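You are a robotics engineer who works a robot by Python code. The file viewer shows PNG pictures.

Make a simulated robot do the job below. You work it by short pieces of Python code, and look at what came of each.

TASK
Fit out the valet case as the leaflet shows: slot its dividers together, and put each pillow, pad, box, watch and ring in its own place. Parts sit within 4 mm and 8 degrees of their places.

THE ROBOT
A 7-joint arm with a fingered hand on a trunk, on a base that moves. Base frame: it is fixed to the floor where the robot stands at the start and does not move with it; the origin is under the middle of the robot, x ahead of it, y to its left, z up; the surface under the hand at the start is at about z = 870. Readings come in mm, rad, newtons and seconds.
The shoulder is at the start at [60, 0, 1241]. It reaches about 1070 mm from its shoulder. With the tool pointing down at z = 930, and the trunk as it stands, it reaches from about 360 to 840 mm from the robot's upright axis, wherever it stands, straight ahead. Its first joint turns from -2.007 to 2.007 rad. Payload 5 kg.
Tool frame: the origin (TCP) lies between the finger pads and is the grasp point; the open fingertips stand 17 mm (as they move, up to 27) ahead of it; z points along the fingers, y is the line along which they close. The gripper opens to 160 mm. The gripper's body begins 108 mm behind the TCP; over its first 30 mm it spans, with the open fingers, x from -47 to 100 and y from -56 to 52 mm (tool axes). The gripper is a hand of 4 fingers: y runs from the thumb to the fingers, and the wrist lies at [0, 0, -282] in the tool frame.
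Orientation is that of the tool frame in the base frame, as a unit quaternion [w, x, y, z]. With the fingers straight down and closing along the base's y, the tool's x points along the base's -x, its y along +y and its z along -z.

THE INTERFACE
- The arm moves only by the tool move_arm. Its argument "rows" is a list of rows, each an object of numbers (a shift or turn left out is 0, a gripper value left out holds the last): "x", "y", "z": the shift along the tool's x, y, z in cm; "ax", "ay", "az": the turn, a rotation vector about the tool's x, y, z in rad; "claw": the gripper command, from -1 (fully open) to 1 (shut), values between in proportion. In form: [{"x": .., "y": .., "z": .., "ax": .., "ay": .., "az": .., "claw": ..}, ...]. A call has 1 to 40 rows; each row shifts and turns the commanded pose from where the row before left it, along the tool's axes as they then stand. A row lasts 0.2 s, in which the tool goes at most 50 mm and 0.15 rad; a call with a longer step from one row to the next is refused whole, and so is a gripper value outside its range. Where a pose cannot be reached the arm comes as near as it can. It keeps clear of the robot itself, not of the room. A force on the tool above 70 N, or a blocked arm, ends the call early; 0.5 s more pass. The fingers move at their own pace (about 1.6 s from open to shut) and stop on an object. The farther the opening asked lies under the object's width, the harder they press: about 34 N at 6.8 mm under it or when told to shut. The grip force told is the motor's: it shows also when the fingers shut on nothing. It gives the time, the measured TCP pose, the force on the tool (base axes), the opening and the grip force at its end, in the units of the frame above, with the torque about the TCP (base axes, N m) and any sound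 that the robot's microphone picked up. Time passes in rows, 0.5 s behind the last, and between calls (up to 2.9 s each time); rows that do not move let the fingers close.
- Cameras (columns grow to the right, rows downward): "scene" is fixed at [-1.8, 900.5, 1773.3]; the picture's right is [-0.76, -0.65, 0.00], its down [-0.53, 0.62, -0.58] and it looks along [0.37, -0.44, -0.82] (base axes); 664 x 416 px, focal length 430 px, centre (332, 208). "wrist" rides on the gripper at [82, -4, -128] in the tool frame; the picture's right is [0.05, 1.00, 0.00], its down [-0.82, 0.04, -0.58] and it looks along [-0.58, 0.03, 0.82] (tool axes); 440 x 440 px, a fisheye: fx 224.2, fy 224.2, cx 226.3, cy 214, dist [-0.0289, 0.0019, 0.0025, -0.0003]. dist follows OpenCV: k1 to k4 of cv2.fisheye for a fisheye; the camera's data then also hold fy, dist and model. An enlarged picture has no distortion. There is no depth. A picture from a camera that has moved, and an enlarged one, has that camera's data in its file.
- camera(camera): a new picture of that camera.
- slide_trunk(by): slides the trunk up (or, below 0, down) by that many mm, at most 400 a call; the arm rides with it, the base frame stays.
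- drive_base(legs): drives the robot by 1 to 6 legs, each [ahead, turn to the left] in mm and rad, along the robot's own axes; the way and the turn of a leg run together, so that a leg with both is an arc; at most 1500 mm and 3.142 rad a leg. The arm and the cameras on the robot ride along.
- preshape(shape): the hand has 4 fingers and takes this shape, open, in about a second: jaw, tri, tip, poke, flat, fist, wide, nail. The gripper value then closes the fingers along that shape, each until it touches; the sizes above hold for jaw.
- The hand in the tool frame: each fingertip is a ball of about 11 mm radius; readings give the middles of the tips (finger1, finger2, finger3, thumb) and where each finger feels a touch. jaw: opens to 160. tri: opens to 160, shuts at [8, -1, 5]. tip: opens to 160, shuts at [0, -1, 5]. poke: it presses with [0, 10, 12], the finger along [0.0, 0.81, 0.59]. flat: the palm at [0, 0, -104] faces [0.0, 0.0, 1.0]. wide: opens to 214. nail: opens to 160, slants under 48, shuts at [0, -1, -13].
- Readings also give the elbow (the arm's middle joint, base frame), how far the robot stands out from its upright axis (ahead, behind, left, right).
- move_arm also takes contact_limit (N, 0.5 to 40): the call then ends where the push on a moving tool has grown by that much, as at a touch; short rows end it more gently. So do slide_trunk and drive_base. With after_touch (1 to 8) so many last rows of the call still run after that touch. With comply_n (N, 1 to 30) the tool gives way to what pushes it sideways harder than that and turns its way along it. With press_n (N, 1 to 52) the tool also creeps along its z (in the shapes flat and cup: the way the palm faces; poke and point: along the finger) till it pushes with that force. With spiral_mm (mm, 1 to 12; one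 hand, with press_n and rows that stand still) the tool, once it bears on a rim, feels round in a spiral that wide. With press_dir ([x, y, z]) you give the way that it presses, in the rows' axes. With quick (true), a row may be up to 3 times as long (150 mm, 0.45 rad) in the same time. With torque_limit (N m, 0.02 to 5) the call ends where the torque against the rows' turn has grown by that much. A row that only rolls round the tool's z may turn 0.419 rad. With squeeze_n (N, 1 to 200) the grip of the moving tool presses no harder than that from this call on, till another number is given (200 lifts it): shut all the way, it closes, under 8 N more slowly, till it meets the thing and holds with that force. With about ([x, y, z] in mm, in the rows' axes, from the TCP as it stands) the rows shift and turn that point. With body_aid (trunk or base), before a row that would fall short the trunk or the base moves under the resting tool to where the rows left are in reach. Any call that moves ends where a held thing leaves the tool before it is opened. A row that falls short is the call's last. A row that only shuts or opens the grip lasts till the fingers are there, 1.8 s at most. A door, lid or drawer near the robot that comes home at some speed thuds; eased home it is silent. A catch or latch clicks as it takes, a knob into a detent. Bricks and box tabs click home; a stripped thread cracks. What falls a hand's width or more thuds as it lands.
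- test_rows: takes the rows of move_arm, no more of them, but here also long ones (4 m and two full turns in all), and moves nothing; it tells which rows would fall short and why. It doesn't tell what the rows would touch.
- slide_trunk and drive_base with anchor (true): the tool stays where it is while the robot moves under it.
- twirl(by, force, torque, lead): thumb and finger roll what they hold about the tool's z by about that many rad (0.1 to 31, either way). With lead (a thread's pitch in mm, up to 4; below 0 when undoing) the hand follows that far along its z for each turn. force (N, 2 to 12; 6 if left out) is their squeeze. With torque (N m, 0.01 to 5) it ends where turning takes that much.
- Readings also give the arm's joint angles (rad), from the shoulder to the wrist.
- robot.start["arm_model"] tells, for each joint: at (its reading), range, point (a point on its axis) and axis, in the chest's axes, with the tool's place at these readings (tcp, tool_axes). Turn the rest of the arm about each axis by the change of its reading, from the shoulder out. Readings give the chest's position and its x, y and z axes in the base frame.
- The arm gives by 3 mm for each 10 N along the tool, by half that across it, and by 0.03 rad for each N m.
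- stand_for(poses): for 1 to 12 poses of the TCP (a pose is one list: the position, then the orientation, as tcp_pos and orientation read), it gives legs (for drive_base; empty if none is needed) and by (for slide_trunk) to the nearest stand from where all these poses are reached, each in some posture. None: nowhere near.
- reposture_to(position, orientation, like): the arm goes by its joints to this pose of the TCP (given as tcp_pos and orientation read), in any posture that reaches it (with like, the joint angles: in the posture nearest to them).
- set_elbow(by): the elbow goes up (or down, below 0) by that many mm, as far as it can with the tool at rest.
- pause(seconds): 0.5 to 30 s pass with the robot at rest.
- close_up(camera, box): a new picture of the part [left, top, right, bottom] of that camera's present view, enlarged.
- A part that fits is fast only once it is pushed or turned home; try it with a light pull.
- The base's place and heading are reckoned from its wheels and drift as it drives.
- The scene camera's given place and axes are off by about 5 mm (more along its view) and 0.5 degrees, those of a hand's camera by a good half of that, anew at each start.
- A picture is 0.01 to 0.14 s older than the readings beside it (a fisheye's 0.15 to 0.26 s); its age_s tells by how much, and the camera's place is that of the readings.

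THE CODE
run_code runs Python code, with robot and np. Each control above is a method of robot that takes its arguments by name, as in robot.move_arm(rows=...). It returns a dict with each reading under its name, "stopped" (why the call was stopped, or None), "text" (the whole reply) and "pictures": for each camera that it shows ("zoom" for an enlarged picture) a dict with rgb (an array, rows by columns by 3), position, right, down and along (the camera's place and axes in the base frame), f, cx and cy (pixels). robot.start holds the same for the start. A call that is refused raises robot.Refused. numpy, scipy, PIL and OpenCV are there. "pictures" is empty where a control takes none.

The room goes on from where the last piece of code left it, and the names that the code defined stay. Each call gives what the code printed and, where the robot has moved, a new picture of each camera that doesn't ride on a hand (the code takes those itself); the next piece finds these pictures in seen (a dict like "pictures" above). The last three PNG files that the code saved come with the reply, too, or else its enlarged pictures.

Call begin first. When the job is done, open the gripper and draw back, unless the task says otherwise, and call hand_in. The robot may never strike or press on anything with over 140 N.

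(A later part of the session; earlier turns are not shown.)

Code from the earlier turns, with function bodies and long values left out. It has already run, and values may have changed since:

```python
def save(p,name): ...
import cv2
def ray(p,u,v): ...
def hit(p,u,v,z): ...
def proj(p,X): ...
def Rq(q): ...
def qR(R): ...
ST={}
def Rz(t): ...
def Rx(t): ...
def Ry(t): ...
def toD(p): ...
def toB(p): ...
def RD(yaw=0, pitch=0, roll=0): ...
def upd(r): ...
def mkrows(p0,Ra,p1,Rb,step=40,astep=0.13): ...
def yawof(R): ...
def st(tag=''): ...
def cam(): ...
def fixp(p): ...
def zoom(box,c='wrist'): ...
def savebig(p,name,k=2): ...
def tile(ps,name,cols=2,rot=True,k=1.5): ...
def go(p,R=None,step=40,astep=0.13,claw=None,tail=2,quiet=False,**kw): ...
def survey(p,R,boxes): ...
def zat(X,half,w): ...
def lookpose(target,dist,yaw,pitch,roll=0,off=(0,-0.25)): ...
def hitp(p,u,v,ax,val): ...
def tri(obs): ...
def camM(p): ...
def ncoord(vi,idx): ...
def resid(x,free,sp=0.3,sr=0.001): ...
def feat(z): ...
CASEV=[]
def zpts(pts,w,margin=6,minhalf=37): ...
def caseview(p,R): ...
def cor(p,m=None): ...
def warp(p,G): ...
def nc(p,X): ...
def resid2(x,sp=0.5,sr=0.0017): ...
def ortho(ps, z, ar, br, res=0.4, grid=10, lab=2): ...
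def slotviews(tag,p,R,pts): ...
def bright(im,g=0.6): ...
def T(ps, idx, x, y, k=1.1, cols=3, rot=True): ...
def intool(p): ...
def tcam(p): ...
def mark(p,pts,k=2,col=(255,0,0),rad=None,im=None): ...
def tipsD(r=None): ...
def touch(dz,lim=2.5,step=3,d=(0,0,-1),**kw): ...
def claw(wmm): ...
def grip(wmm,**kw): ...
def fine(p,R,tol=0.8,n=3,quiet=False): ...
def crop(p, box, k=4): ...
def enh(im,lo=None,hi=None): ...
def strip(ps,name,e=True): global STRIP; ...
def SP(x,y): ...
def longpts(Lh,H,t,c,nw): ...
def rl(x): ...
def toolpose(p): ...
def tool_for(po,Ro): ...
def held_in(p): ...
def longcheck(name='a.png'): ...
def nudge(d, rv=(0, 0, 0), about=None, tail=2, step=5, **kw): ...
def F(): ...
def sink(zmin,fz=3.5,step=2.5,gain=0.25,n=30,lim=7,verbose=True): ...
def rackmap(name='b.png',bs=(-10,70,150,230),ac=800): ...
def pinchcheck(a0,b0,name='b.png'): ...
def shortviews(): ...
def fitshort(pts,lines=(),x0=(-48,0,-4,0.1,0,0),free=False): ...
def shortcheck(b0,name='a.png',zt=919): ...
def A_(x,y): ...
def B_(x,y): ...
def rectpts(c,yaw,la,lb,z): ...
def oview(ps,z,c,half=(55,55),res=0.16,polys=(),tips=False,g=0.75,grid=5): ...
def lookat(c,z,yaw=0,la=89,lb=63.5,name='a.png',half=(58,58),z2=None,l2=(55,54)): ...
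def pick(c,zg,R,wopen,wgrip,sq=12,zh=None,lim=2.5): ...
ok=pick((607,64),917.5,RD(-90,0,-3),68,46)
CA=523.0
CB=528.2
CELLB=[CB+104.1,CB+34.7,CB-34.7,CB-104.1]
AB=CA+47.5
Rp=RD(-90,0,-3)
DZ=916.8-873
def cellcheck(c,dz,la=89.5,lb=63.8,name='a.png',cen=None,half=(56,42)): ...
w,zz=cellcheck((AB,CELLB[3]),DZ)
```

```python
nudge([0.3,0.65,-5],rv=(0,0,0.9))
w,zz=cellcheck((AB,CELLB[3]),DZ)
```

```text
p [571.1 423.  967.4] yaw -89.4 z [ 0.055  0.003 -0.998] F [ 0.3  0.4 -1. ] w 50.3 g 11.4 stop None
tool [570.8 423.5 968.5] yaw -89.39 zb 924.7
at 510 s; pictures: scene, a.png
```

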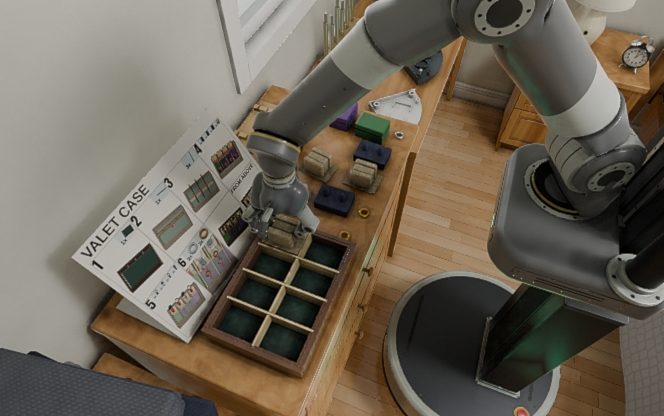

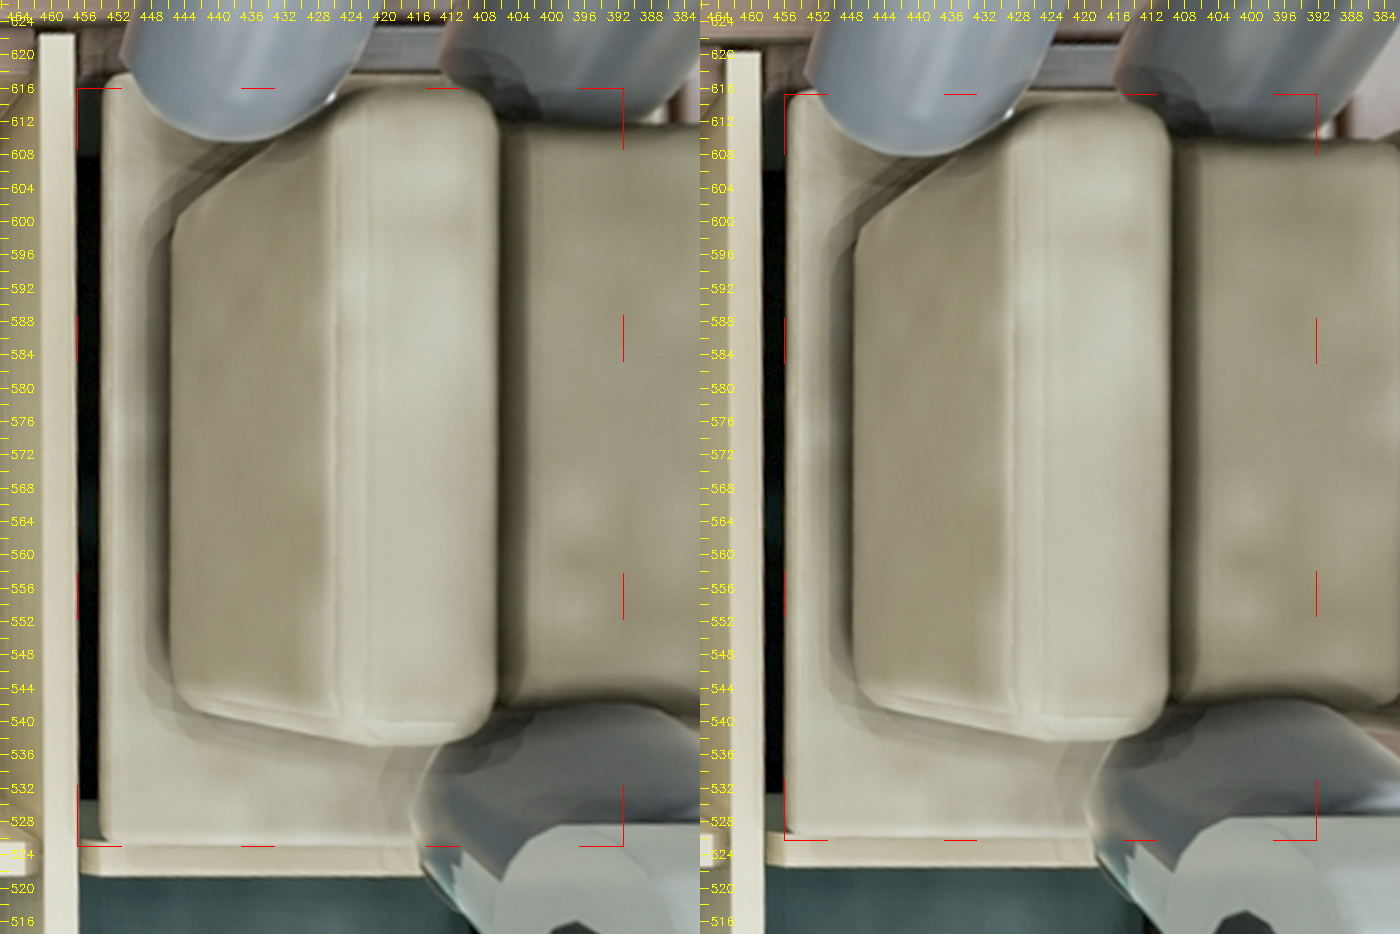

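```python
nudge([0,0.9,-1])
r=sink(925,fz=1.5,step=2.5,n=24,lim=4);print(r.get('touch'))
w=cam();savebig(w,'a.png')
```

```text
p [571.3 425.  967.8] yaw -89.4 z [ 0.055  0.003 -0.998] F [-0.2  0.3 -0.3] w 50.3 g 12.0 stop None
[571.3 424.7 965.9] [ 0.2 -0.3  1.3] [-0.02  0.06 -0.02] 50.3 
[570.4 424.  964.8] [ 0.1 -0.2  3.6] [-0.    0.16  0.03] 50.4 
[[25.0, 29.6, 6.0], [0.0, 27.8, 6.0], [-28.8, 30.4, 5.6], [0.3, -26.8, 3.6]]
at 513 s; pictures: scene, a.png
```

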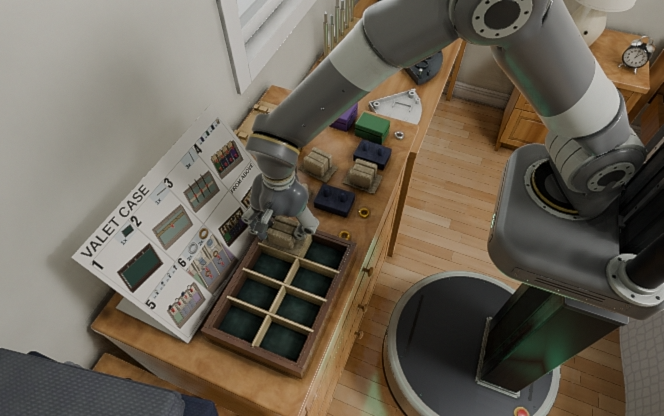

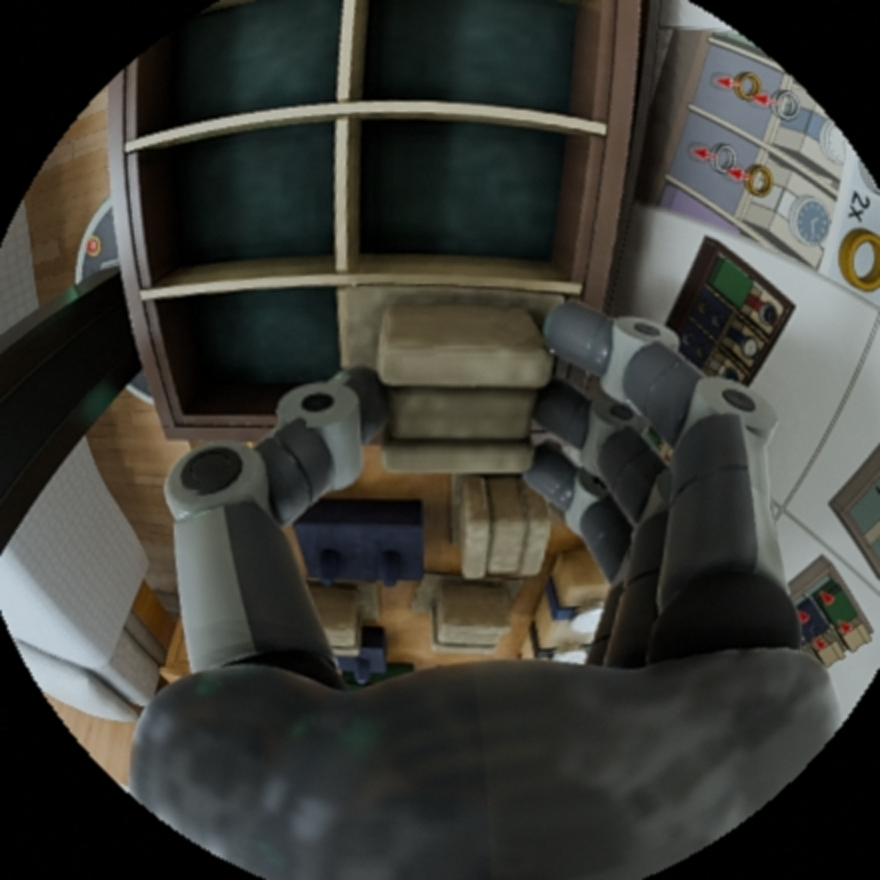

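```python
nudge([1.0,0,4])
w,zz=cellcheck((AB,CELLB[3]),DZ)
```

```text
p [571.3 422.8 967.1] yaw -89.3 z [ 0.053  0.002 -0.999] F [-0.1 -0.1 -0.3] w 50.4 g 12.4 stop None
tool [570.6 424.  967.6] yaw -89.46 zb 923.8
at 514 s; pictures: scene, a.png
```

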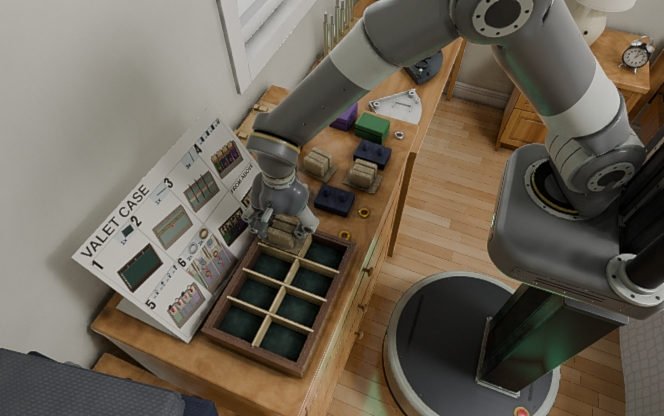

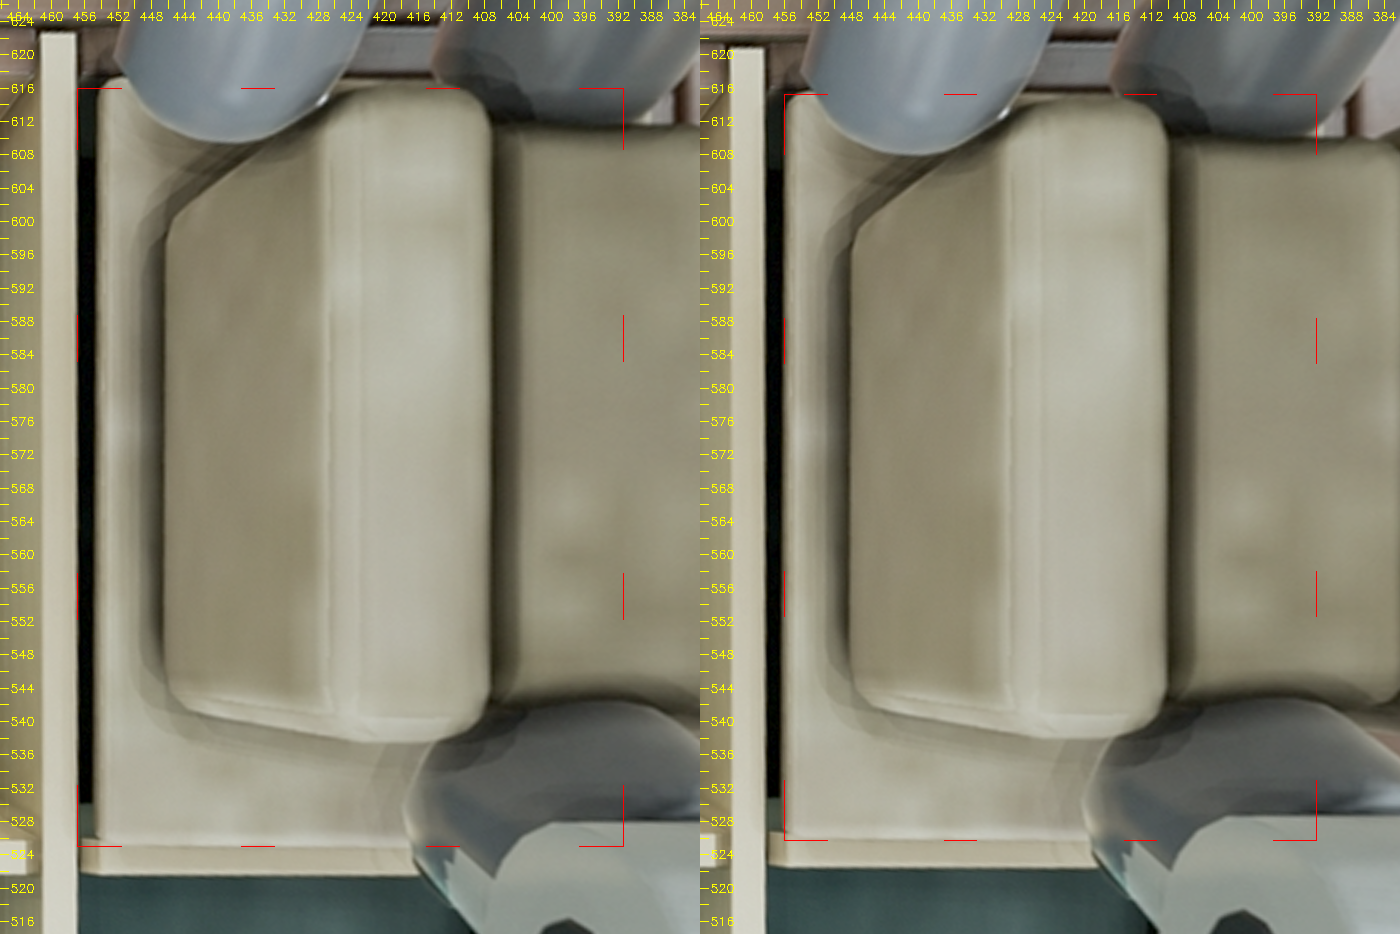

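```python
def Mavg(n=2):
    Ms=[toD(ST['r']['moment'])];Fs=[F()]
    for i in range(n):
        r=upd(robot.move_arm(rows=[{},{}]));Ms.append(toD(r['moment']));Fs.append(F())
    return np.mean(Fs,0),np.mean(Ms,0)
def insert(z_entry,zmin,tries=6,fz=1.6,dzc=45,stepback=0.7):
    for k in range(tries):
        r=sink(zmin,fz=fz,step=2.5,n=30,lim=4,verbose=False)
        f,m=Mavg()
        if ST['p'][2]<z_entry-6 or f[2]<1: 
            st('in');print('touch',ST['r'].get('touch'),'M',m.round(2));return True
        ra=(-m[1]*1000-dzc*f[0])/f[2];rb=(m[0]*1000-dzc*f[1])/f[2]
        d=-np.array([ra/45,rb/32]);d=np.where(np.abs(d)>0.4,np.sign(d),0)*stepback
        print('rim at z',ST['p'][2].round(1),'F',f.round(1),'r',round(ra),round(rb),'step',d)
        nudge([0,0,3],quiet=True,tail=1);nudge([d[0],d[1],0.5],quiet=True,tail=1)
    return False
nudge([0.6,0.2,0])
ok=insert(965,925)
w=cam();savebig(w,'a.png')
```

```text
p [571.5 423.  966.9] yaw -89.4 z [ 0.056  0.002 -0.998] F [ 0.2  0.  -0.4] w 50.4 g 12.4 stop None
in p [574.5 423.3 935.6] yaw -89.3 z [ 0.054  0.005 -0.999] F [-0.2 -0.1  1.4] w 50.3 g 11.9 stop None
touch [[28.0, 32.3, 10.5], [-0.3, 26.5, 6.3], [-29.3, 29.0, 6.2], [0.5, -26.7, 5.1]] M [ 0.07 -0.08 -0.  ]
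at 529 s; pictures: scene, a.png
```

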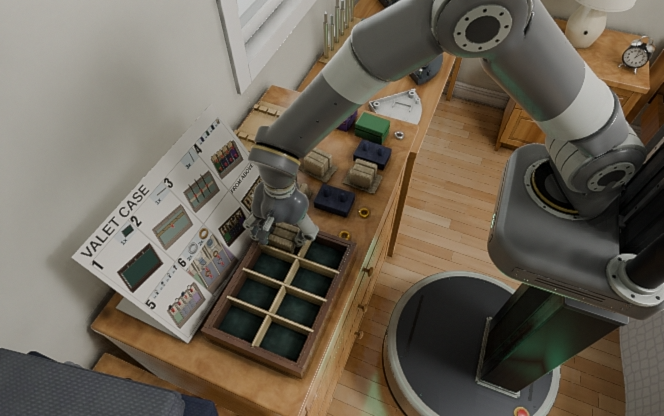

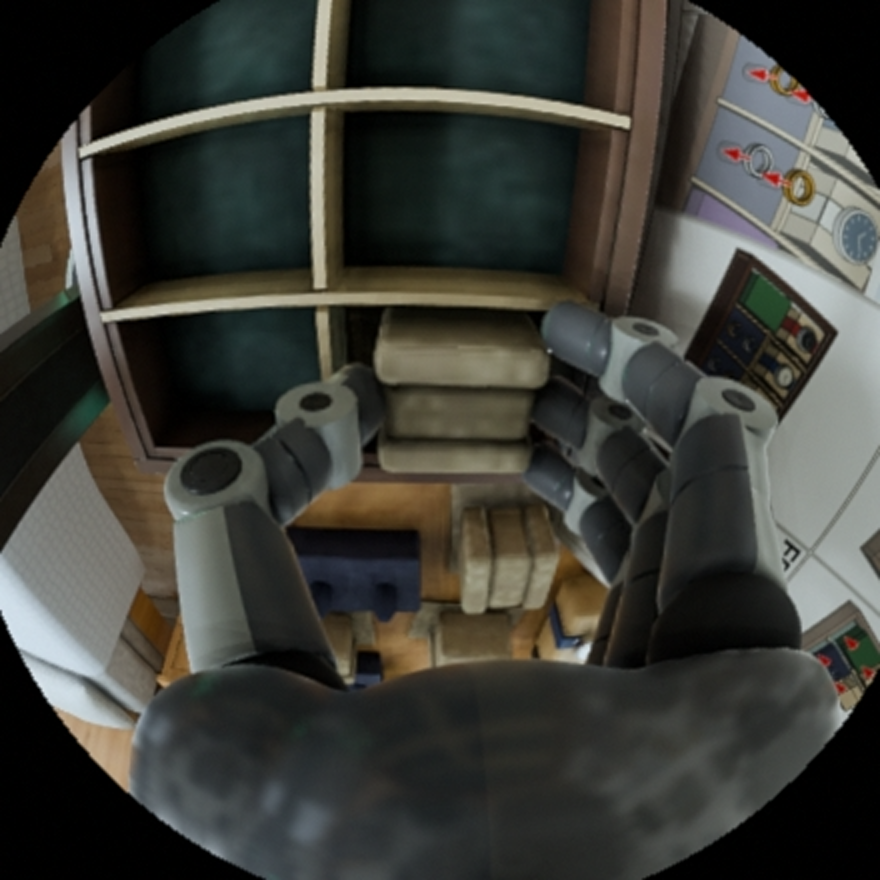

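```python
nudge([0,0,1.5],tail=1);r=grip(66);print(r['text'].split('\n')[-1],r.get('sound'))
nudge([0,0,45],step=10)
w=cam();savebig(w,'b.png')
go([600,300,990],quiet=True);grip(90)
go([602,135,975],RD(-99,0,-3),tail=3)
zz=lookat((602,162),873,yaw=-9,z2=919,la=89.5,lb=63.8,l2=(57,52))
```

```text
p [574.4 423.5 936.3] yaw -89.3 z [ 0.055  0.003 -0.998] F [ 0.6  0.1 -0.8] w 50.3 g 11.5 stop None
chest axes: [[0.9459, 0.3244, -0.0004], [-0.3244, 0.9459, -0.0001], [0.0003, 0.0002, 1.0]] None
 p [574.8 421.3 983.8] yaw -89.4 z [ 0.053  0.002 -0.999] F [0.7 0.1 0.5] w 66.1 g 0.1 stop None
 p [601.3 134.2 973.7] yaw -98.8 z [ 0.053 -0.002 -0.999] F [ 0.1 -0.5 -0.2] w 89.0 g 0.0 stop None
tool [602.8 132.6 975.7]
at 538 s; pictures: scene, b.png, a.png
```

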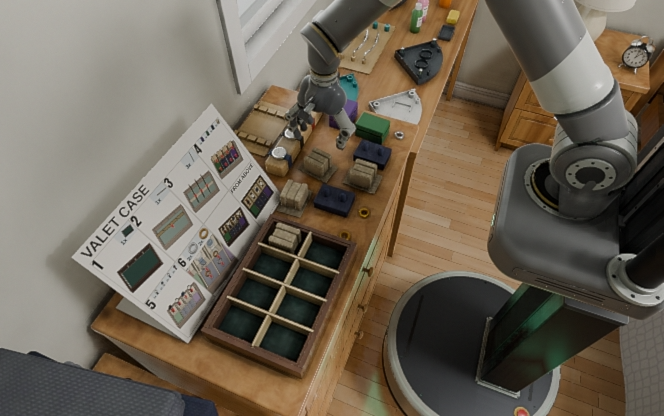

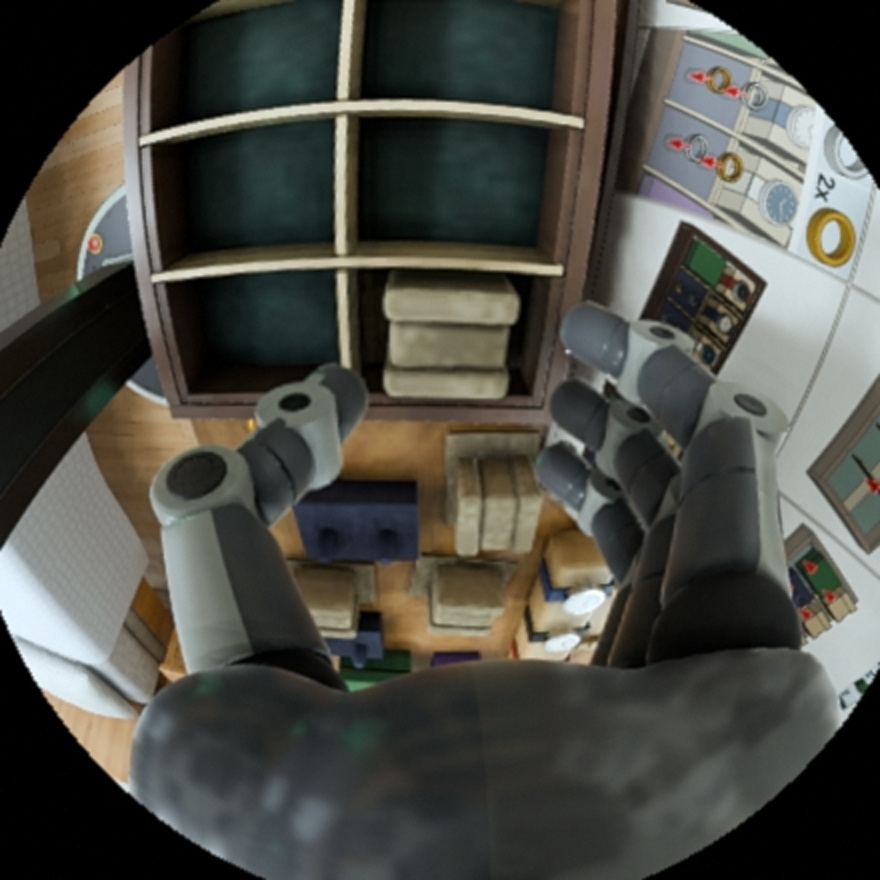

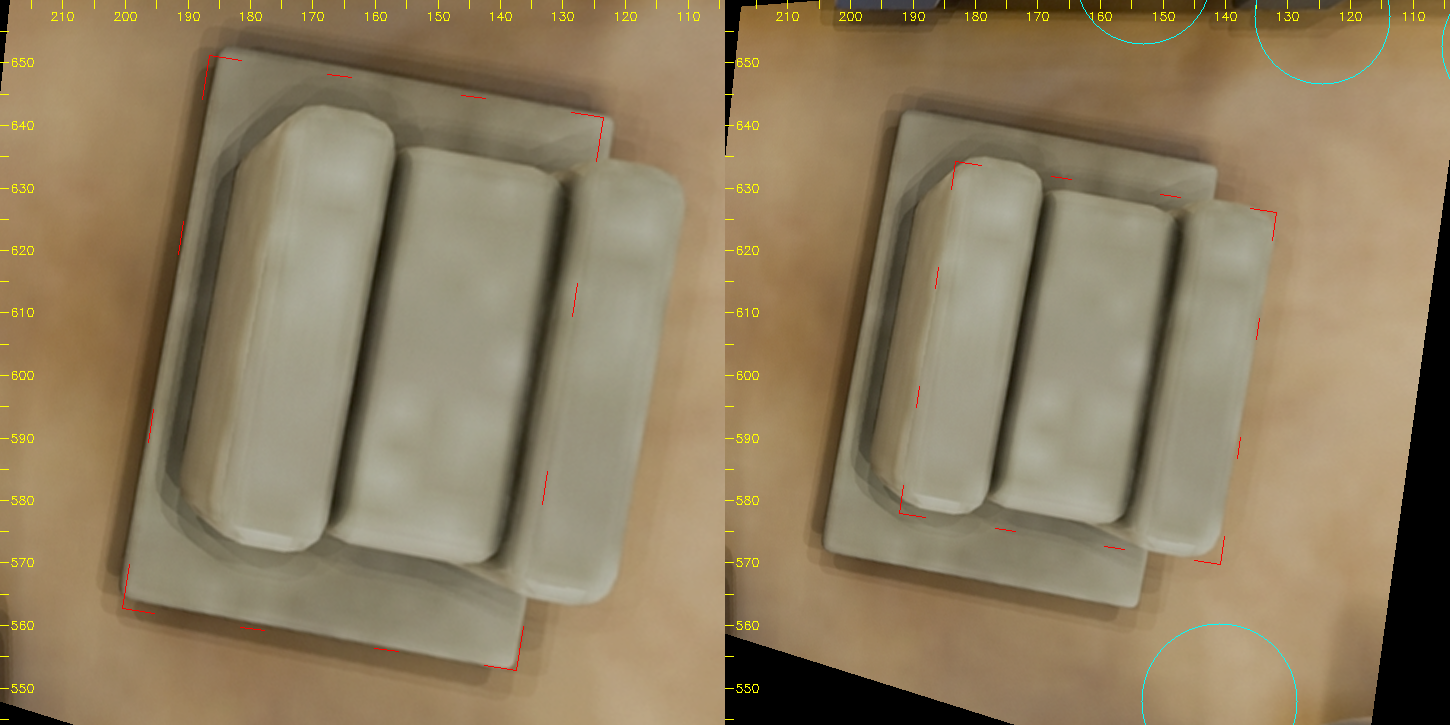

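```python
def carry_to_cell(c,Rp,via=None):
    go(ST['p']+[0,0,20],step=4,quiet=True);print('touch',ST['r'].get('touch'))
    go(np.r_[ST['p'][:2],995],step=12,quiet=True)
    if via is not None: go(via,Rp,step=25,astep=0.08,quiet=True)
    go([c[0],c[1],995],Rp,step=25,astep=0.08,quiet=True)
    fine([c[0]+1,c[1],919+3+5+DZ],Rp,tol=1.3)
ok=pick((602.8,162),917.5,RD(-100.3,0,-3),68,46)
if ok:
    DZ=ST['p'][2]-873
    carry_to_cell((AB,CELLB[2]),Rp)
    w,zz=cellcheck((AB,CELLB[2]),DZ)
```

```text
p [606.2 163.7 945.3] yaw -100.3 z [ 0.056 -0.004 -0.998] F [ 0.2 -0.4 -0.2] w 67.6 g 0.1 stop None
 p [603.8 165.  916.9] yaw -100.4 z [ 0.053 -0.003 -0.999] F [-0.2  0.3 -0.6] w 67.6 g 0.1 stop None
touch None
 p [603.7 165.2 916.8] yaw -100.4 z [ 0.053 -0.003 -0.999] F [ 0.1 -0.1  0. ] w 50.7 g 11.9 stop None
[[24.8, 28.1, 6.0], [1.0, 26.9, 5.1], [-29.0, 28.3, 5.9], [0.4, -28.3, 3.2]] [[30.0, 34.9, 6.0], [-0.5, 33.7, 6.3], [-29.5, 35.8, 6.4], [0.1, -37.9, 4.2]]
touch [[25.2, 28.0, 6.1], [0.5, 24.7, 6.1], [-28.9, 27.7, 6.3], [-0.7, -29.1, 4.0]]
 p [571.1 494.2 970.8] yaw -90.1 z [ 0.054 -0.003 -0.999] F [-0.1 -0.  -0.6] w 50.6 g 12.4 stop None
tool [569.2 492.8 971.9] yaw -90.02 zb 928.1
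at 555 s; pictures: scene, a.png
```

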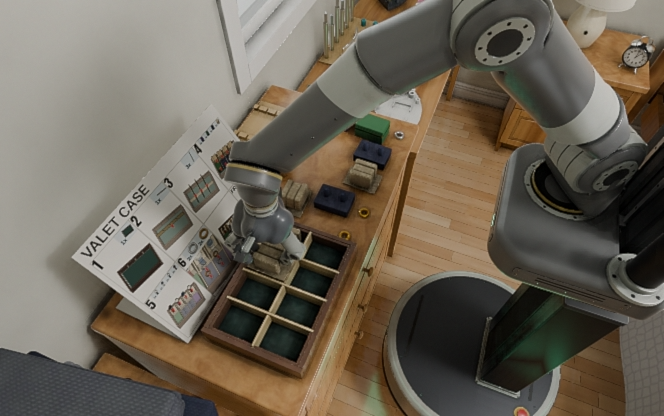

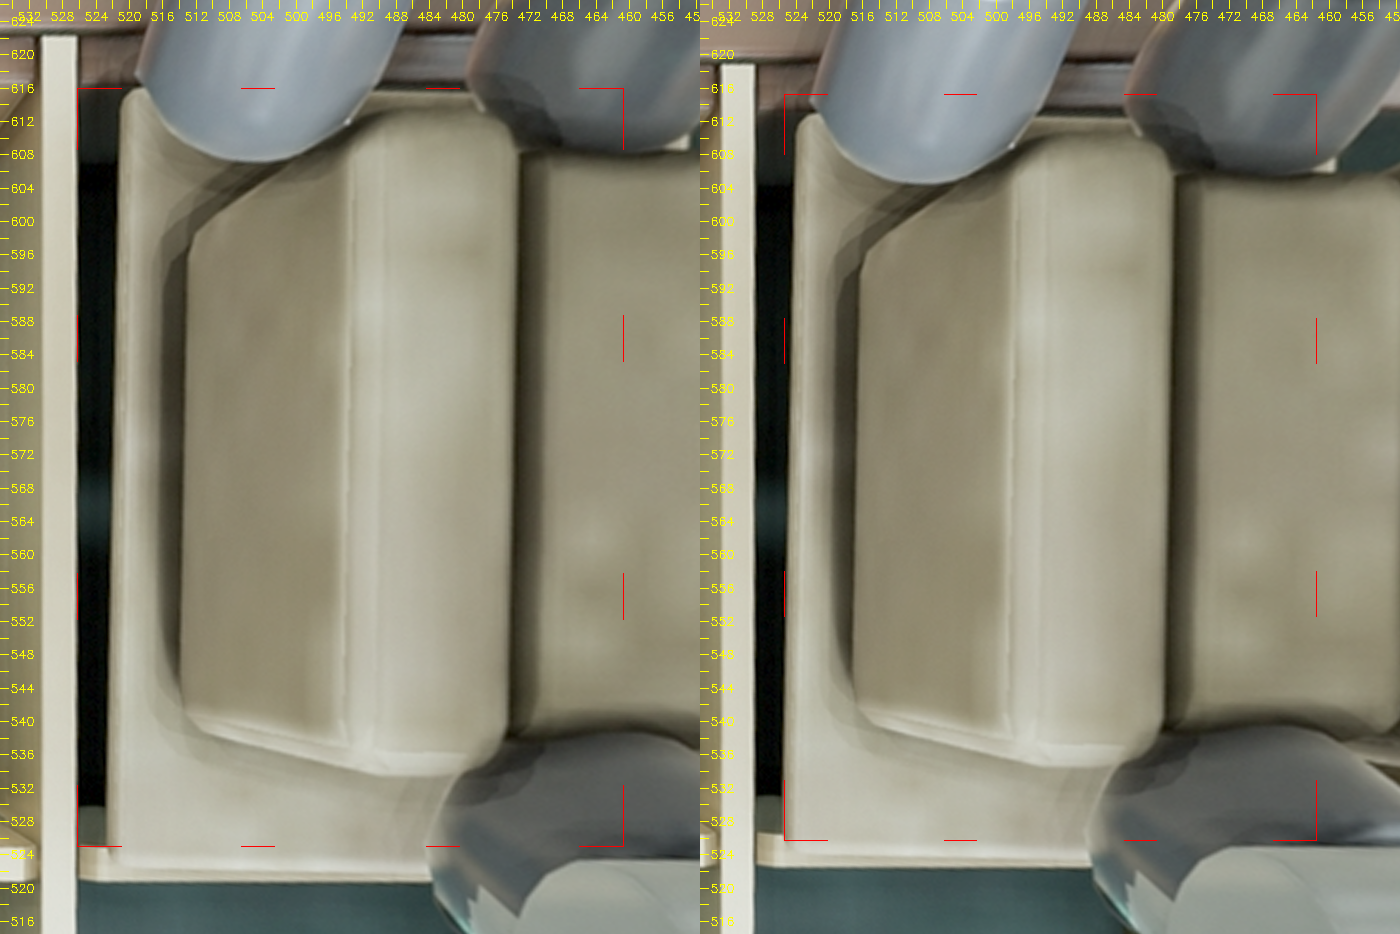

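```python
nudge([2.7,1.4,-3],rv=(0,0,1.0))
w,zz=cellcheck((AB,CELLB[2]),DZ)
```

```text
p [572.2 494.9 969.8] yaw -89.0 z [ 0.052  0.001 -0.999] F [-0.   0.  -0.9] w 50.6 g 11.9 stop None
tool [573.1 494.4 968.3] yaw -88.92 zb 924.5
at 556 s; pictures: scene, a.png
```

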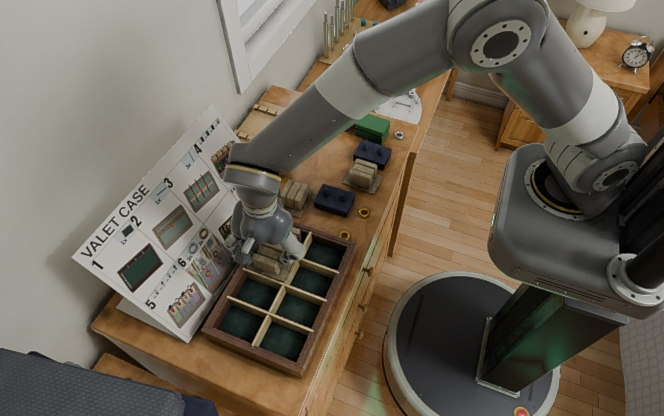

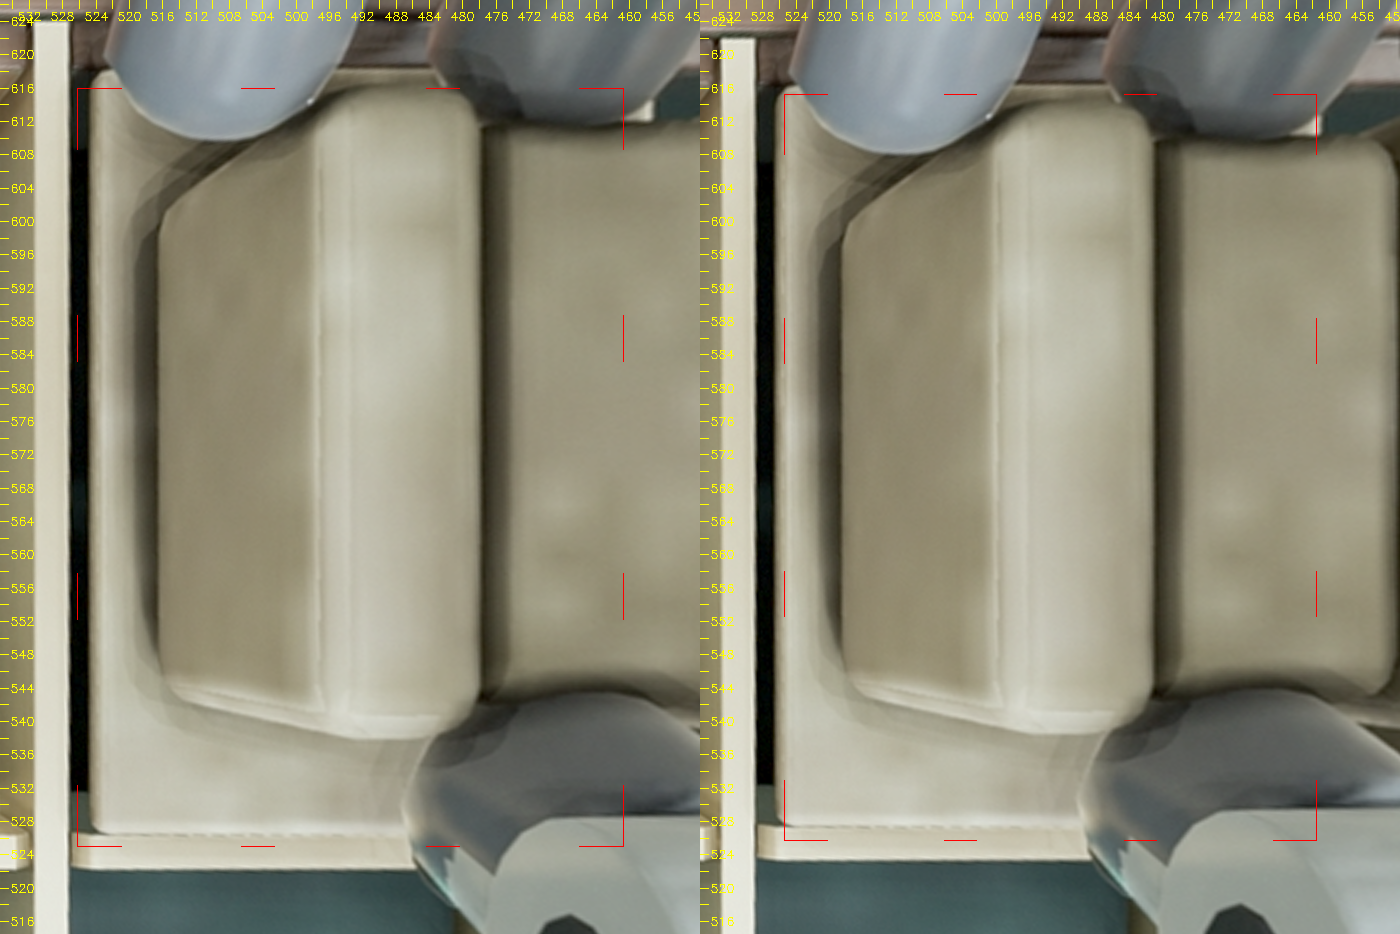

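```python
def release(wopen,up=45):
    nudge([0,0,1.2],tail=1,quiet=True);r=grip(wopen);nudge([0,0,up],step=8)
nudge([0.1,0.5,0])
ok=insert(965,925)
if ok:
    release(66)
    w=cam();savebig(w,'b.png')
    go([500,300,990],quiet=True);grip(90)
    go([478,125,975],RD(-91,0,-3),tail=3)
    zz=lookat((478,152),873,yaw=-1,z2=919,la=89.5,lb=63.8,l2=(57,52))
```

```text
p [574.7 494.9 968.2] yaw -89.0 z [ 0.051 -0.002 -0.999] F [-0.5 -0.  -0.8] w 50.6 g 12.6 stop None
in p [573.4 494.7 937.6] yaw -88.9 z [ 0.057  0.    -0.998] F [0.9 0.3 2.4] w 50.4 g 12.0 stop None
touch [[27.9, 31.5, 10.9], [0.5, 25.4, 5.5], [-30.1, 28.5, 7.3], [0.2, -27.8, 3.4]] M [ 0.04 -0.09 -0.01]
 p [573.5 495.9 980.8] yaw -89.0 z [ 0.053 -0.001 -0.999] F [-0.2  0.2  0.3] w 65.6 g 0.0 stop None
 p [475.  124.4 973.7] yaw -90.8 z [ 0.05   0.006 -0.999] F [-0.2 -0.5 -0.4] w 89.9 g 0.0 stop None
tool [474.8 124.6 973.1]
at 580 s; pictures: scene, b.png, a.png
```

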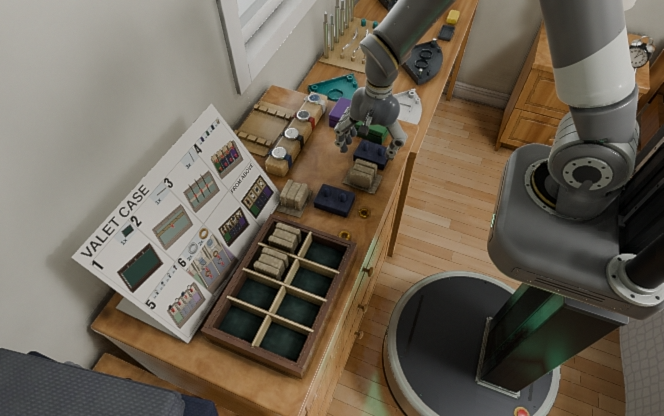

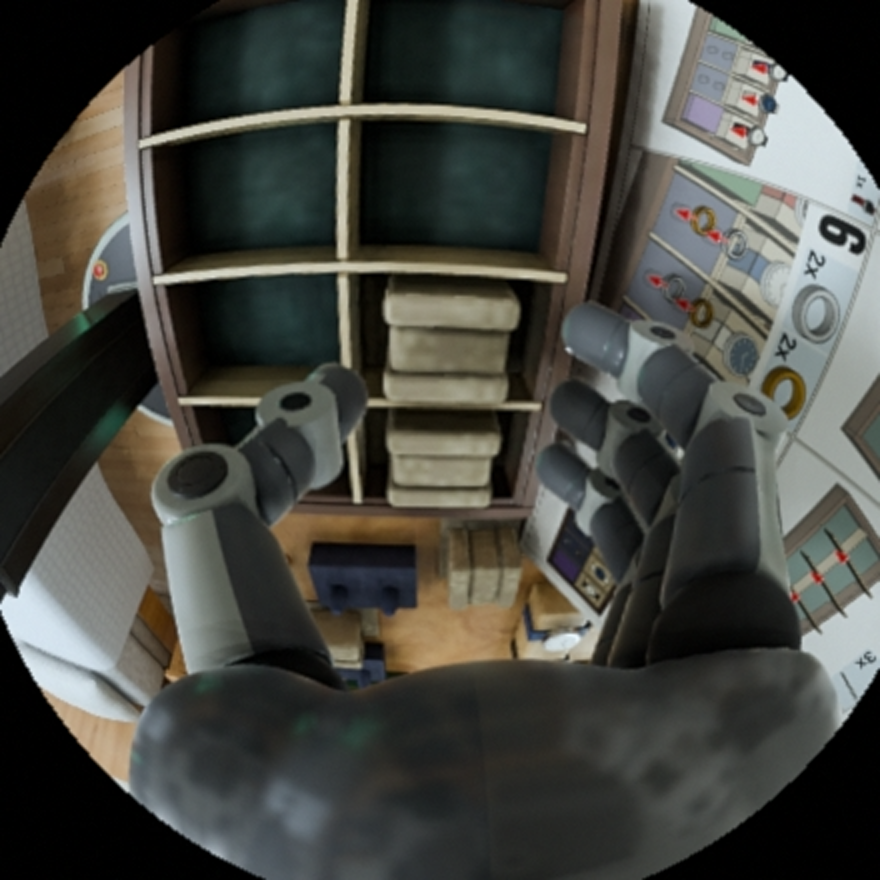

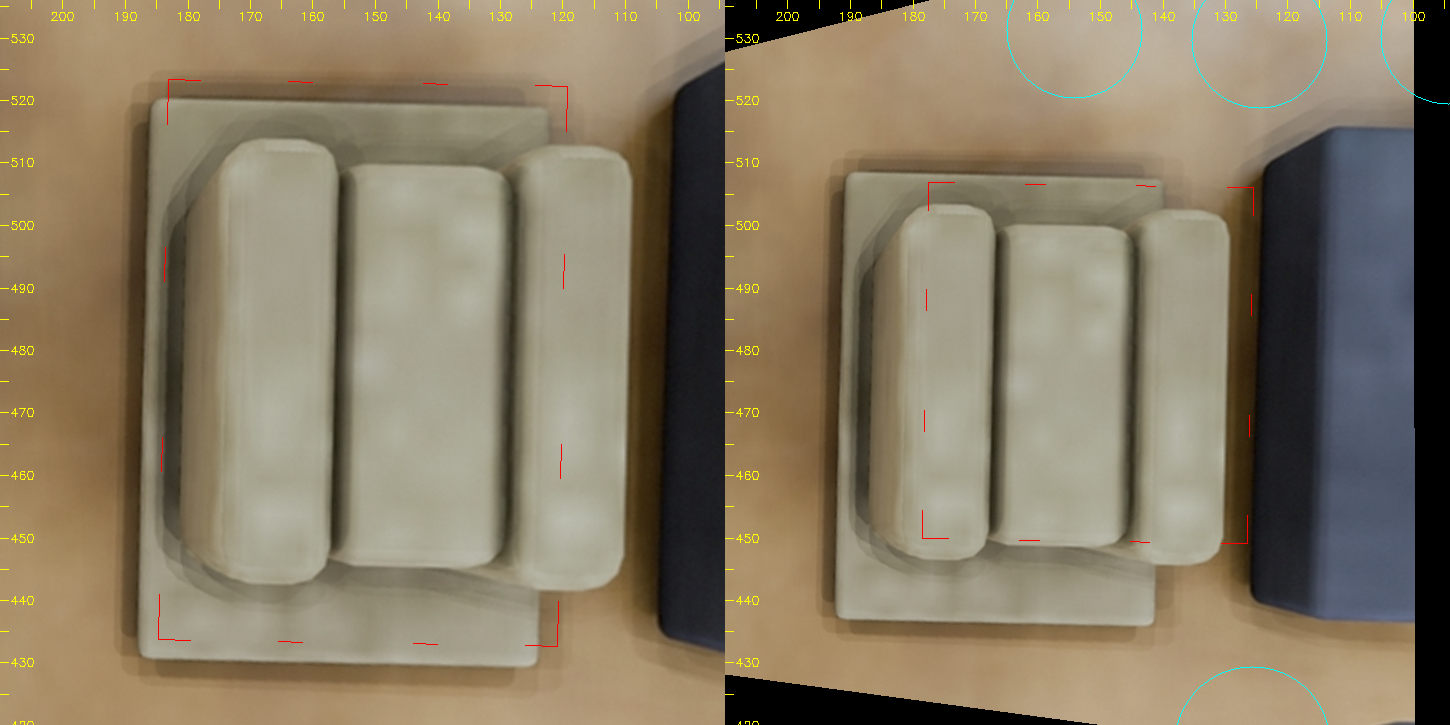

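```python
ok=pick((476,154.5),917.5,RD(-91.3,0,-3),68,46)
if ok:
    DZ=ST['p'][2]-873
    carry_to_cell((AB+1,CELLB[1]+0.5),RD(-89.2,0,-3))
    w,zz=cellcheck((AB,CELLB[1]),DZ);savebig(w,'b.png')
```

```text
p [475.8 155.8 944.8] yaw -91.3 z [ 0.054 -0.001 -0.999] F [ 0.3 -0.1  0. ] w 67.8 g 0.0 stop None
 p [476.6 154.4 917.5] yaw -91.3 z [ 0.054 -0.001 -0.999] F [ 0.1  0.5 -0.6] w 67.8 g 0.1 stop None
touch None
 p [476.3 154.4 917.6] yaw -91.3 z [ 0.054 -0.001 -0.999] F [0. 0. 0.] w 51.4 g 11.8 stop None
[[27.0, 29.5, 5.7], [-0.1, 26.4, 6.0], [-26.5, 29.3, 6.0], [0.1, -27.8, 4.7]] [[29.9, 37.6, 6.4], [0.0, 34.8, 4.9], [-30.4, 36.8, 5.7], [-0.2, -37.8, 4.4]]
touch [[26.9, 28.8, 4.7], [-0.3, 25.6, 5.8], [-26.1, 29.1, 6.5], [0.0, -27.3, 4.3]]
 p [572.2 562.8 971.6] yaw -89.0 z [ 0.056  0.002 -0.998] F [-0.3  0.1  0.2] w 51.3 g 11.3 stop None
tool [572.5 563.5 972. ] yaw -89.02 zb 927.4
at 599 s; pictures: scene, a.png, b.png
```

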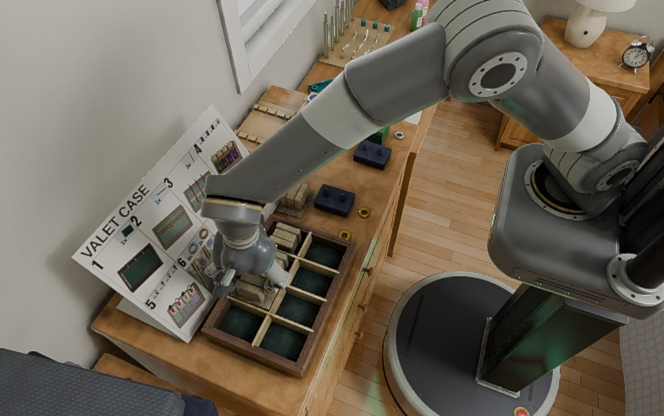

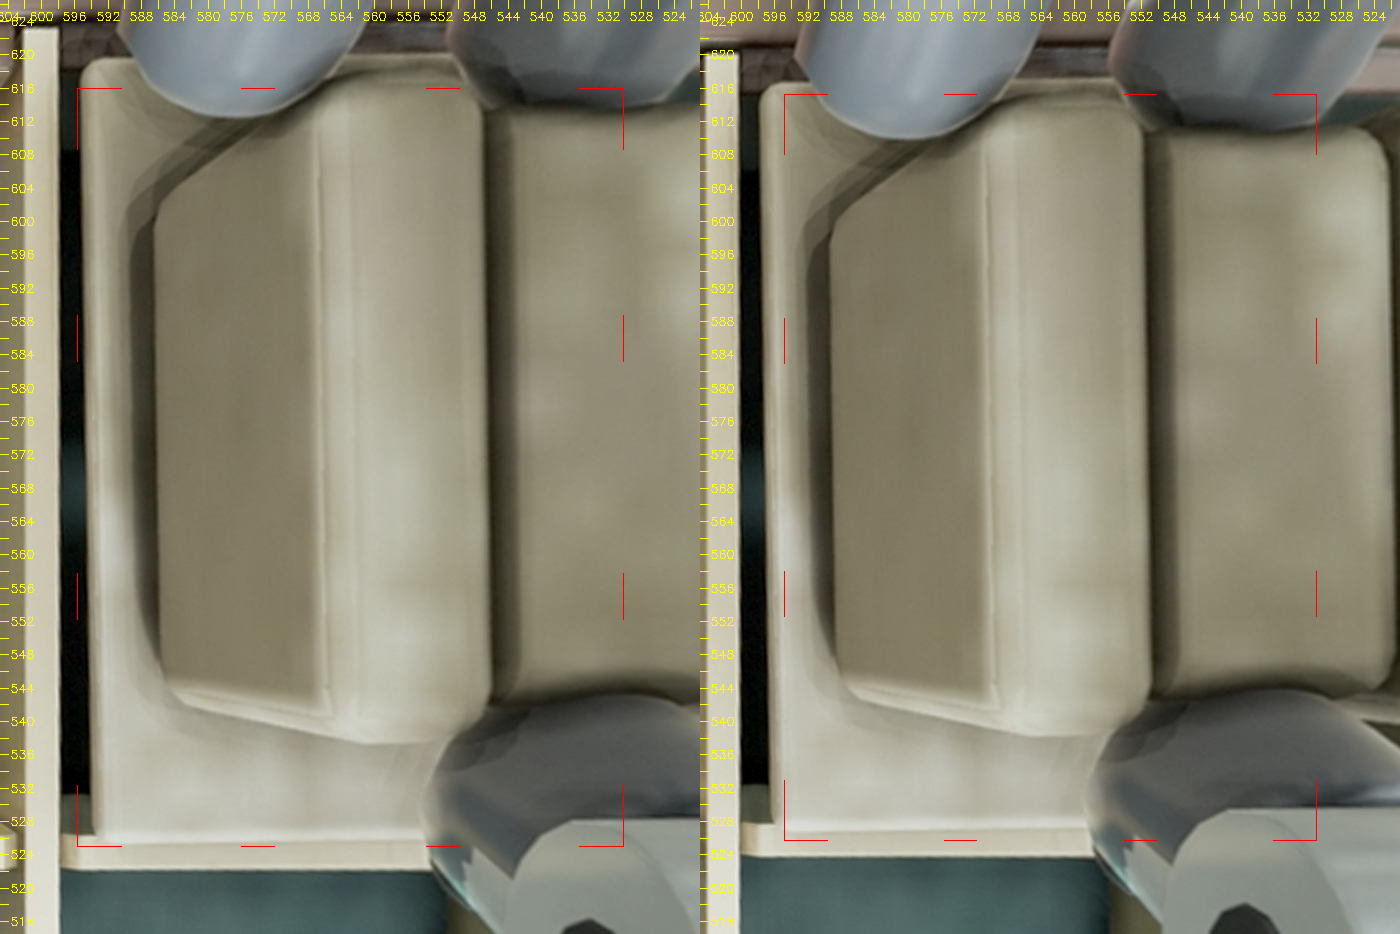

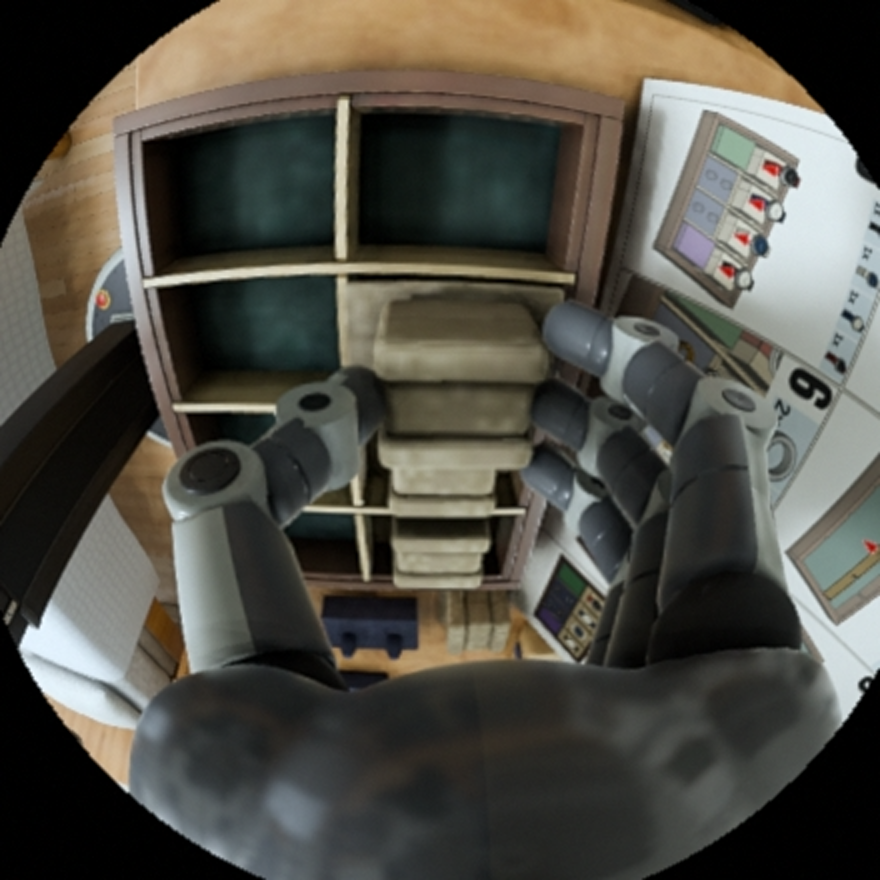

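```python
nudge([0.1,0.7,-3],rv=(0,0,-0.9))
ok=insert(965.5,925)
if ok:
    release(66)
    w=cam();savebig(w,'b.png')
    go([560,480,1000],RD(-45),quiet=True);grip(90)
    go([590,287,985],RD(1,0,-3),tail=3)
    zz=lookat((614,287),873,yaw=91,z2=919,la=89.5,lb=63.8,l2=(57,52))
    tile([CASEV[0][0],CASEV[1][0],CASEV[5][0],CASEV[6][0]],'c.png',rot=False,k=1.5)
```

```text
p [574.  565.1 969. ] yaw -90.0 z [ 0.058 -0.002 -0.998] F [ 0.2  0.1 -0.7] w 51.3 g 11.9 stop None
in p [573.6 565.7 936.3] yaw -89.9 z [ 0.06  -0.001 -0.998] F [-0.5  0.2  1. ] w 50.5 g 11.7 stop None
touch [[27.7, 30.1, 6.5], [-0.1, 25.7, 6.0], [-27.6, 29.5, 7.5], [0.1, -27.8, 4.1]] M [-0.01 -0.03  0.01]
 p [575.3 565.3 981.3] yaw -89.9 z [ 0.058 -0.002 -0.998] F [-0.1 -0.   0.1] w 66.4 g 0.0 stop None
 p [586.6 288.7 984. ] yaw 1.0 z [-0.001  0.051 -0.999] F [-0.1 -0.3  0.1] w 88.9 g 0.1 stop None
tool [586.3 288.3 984. ]
at 624 s; pictures: scene, b.png, a.png, c.png
```

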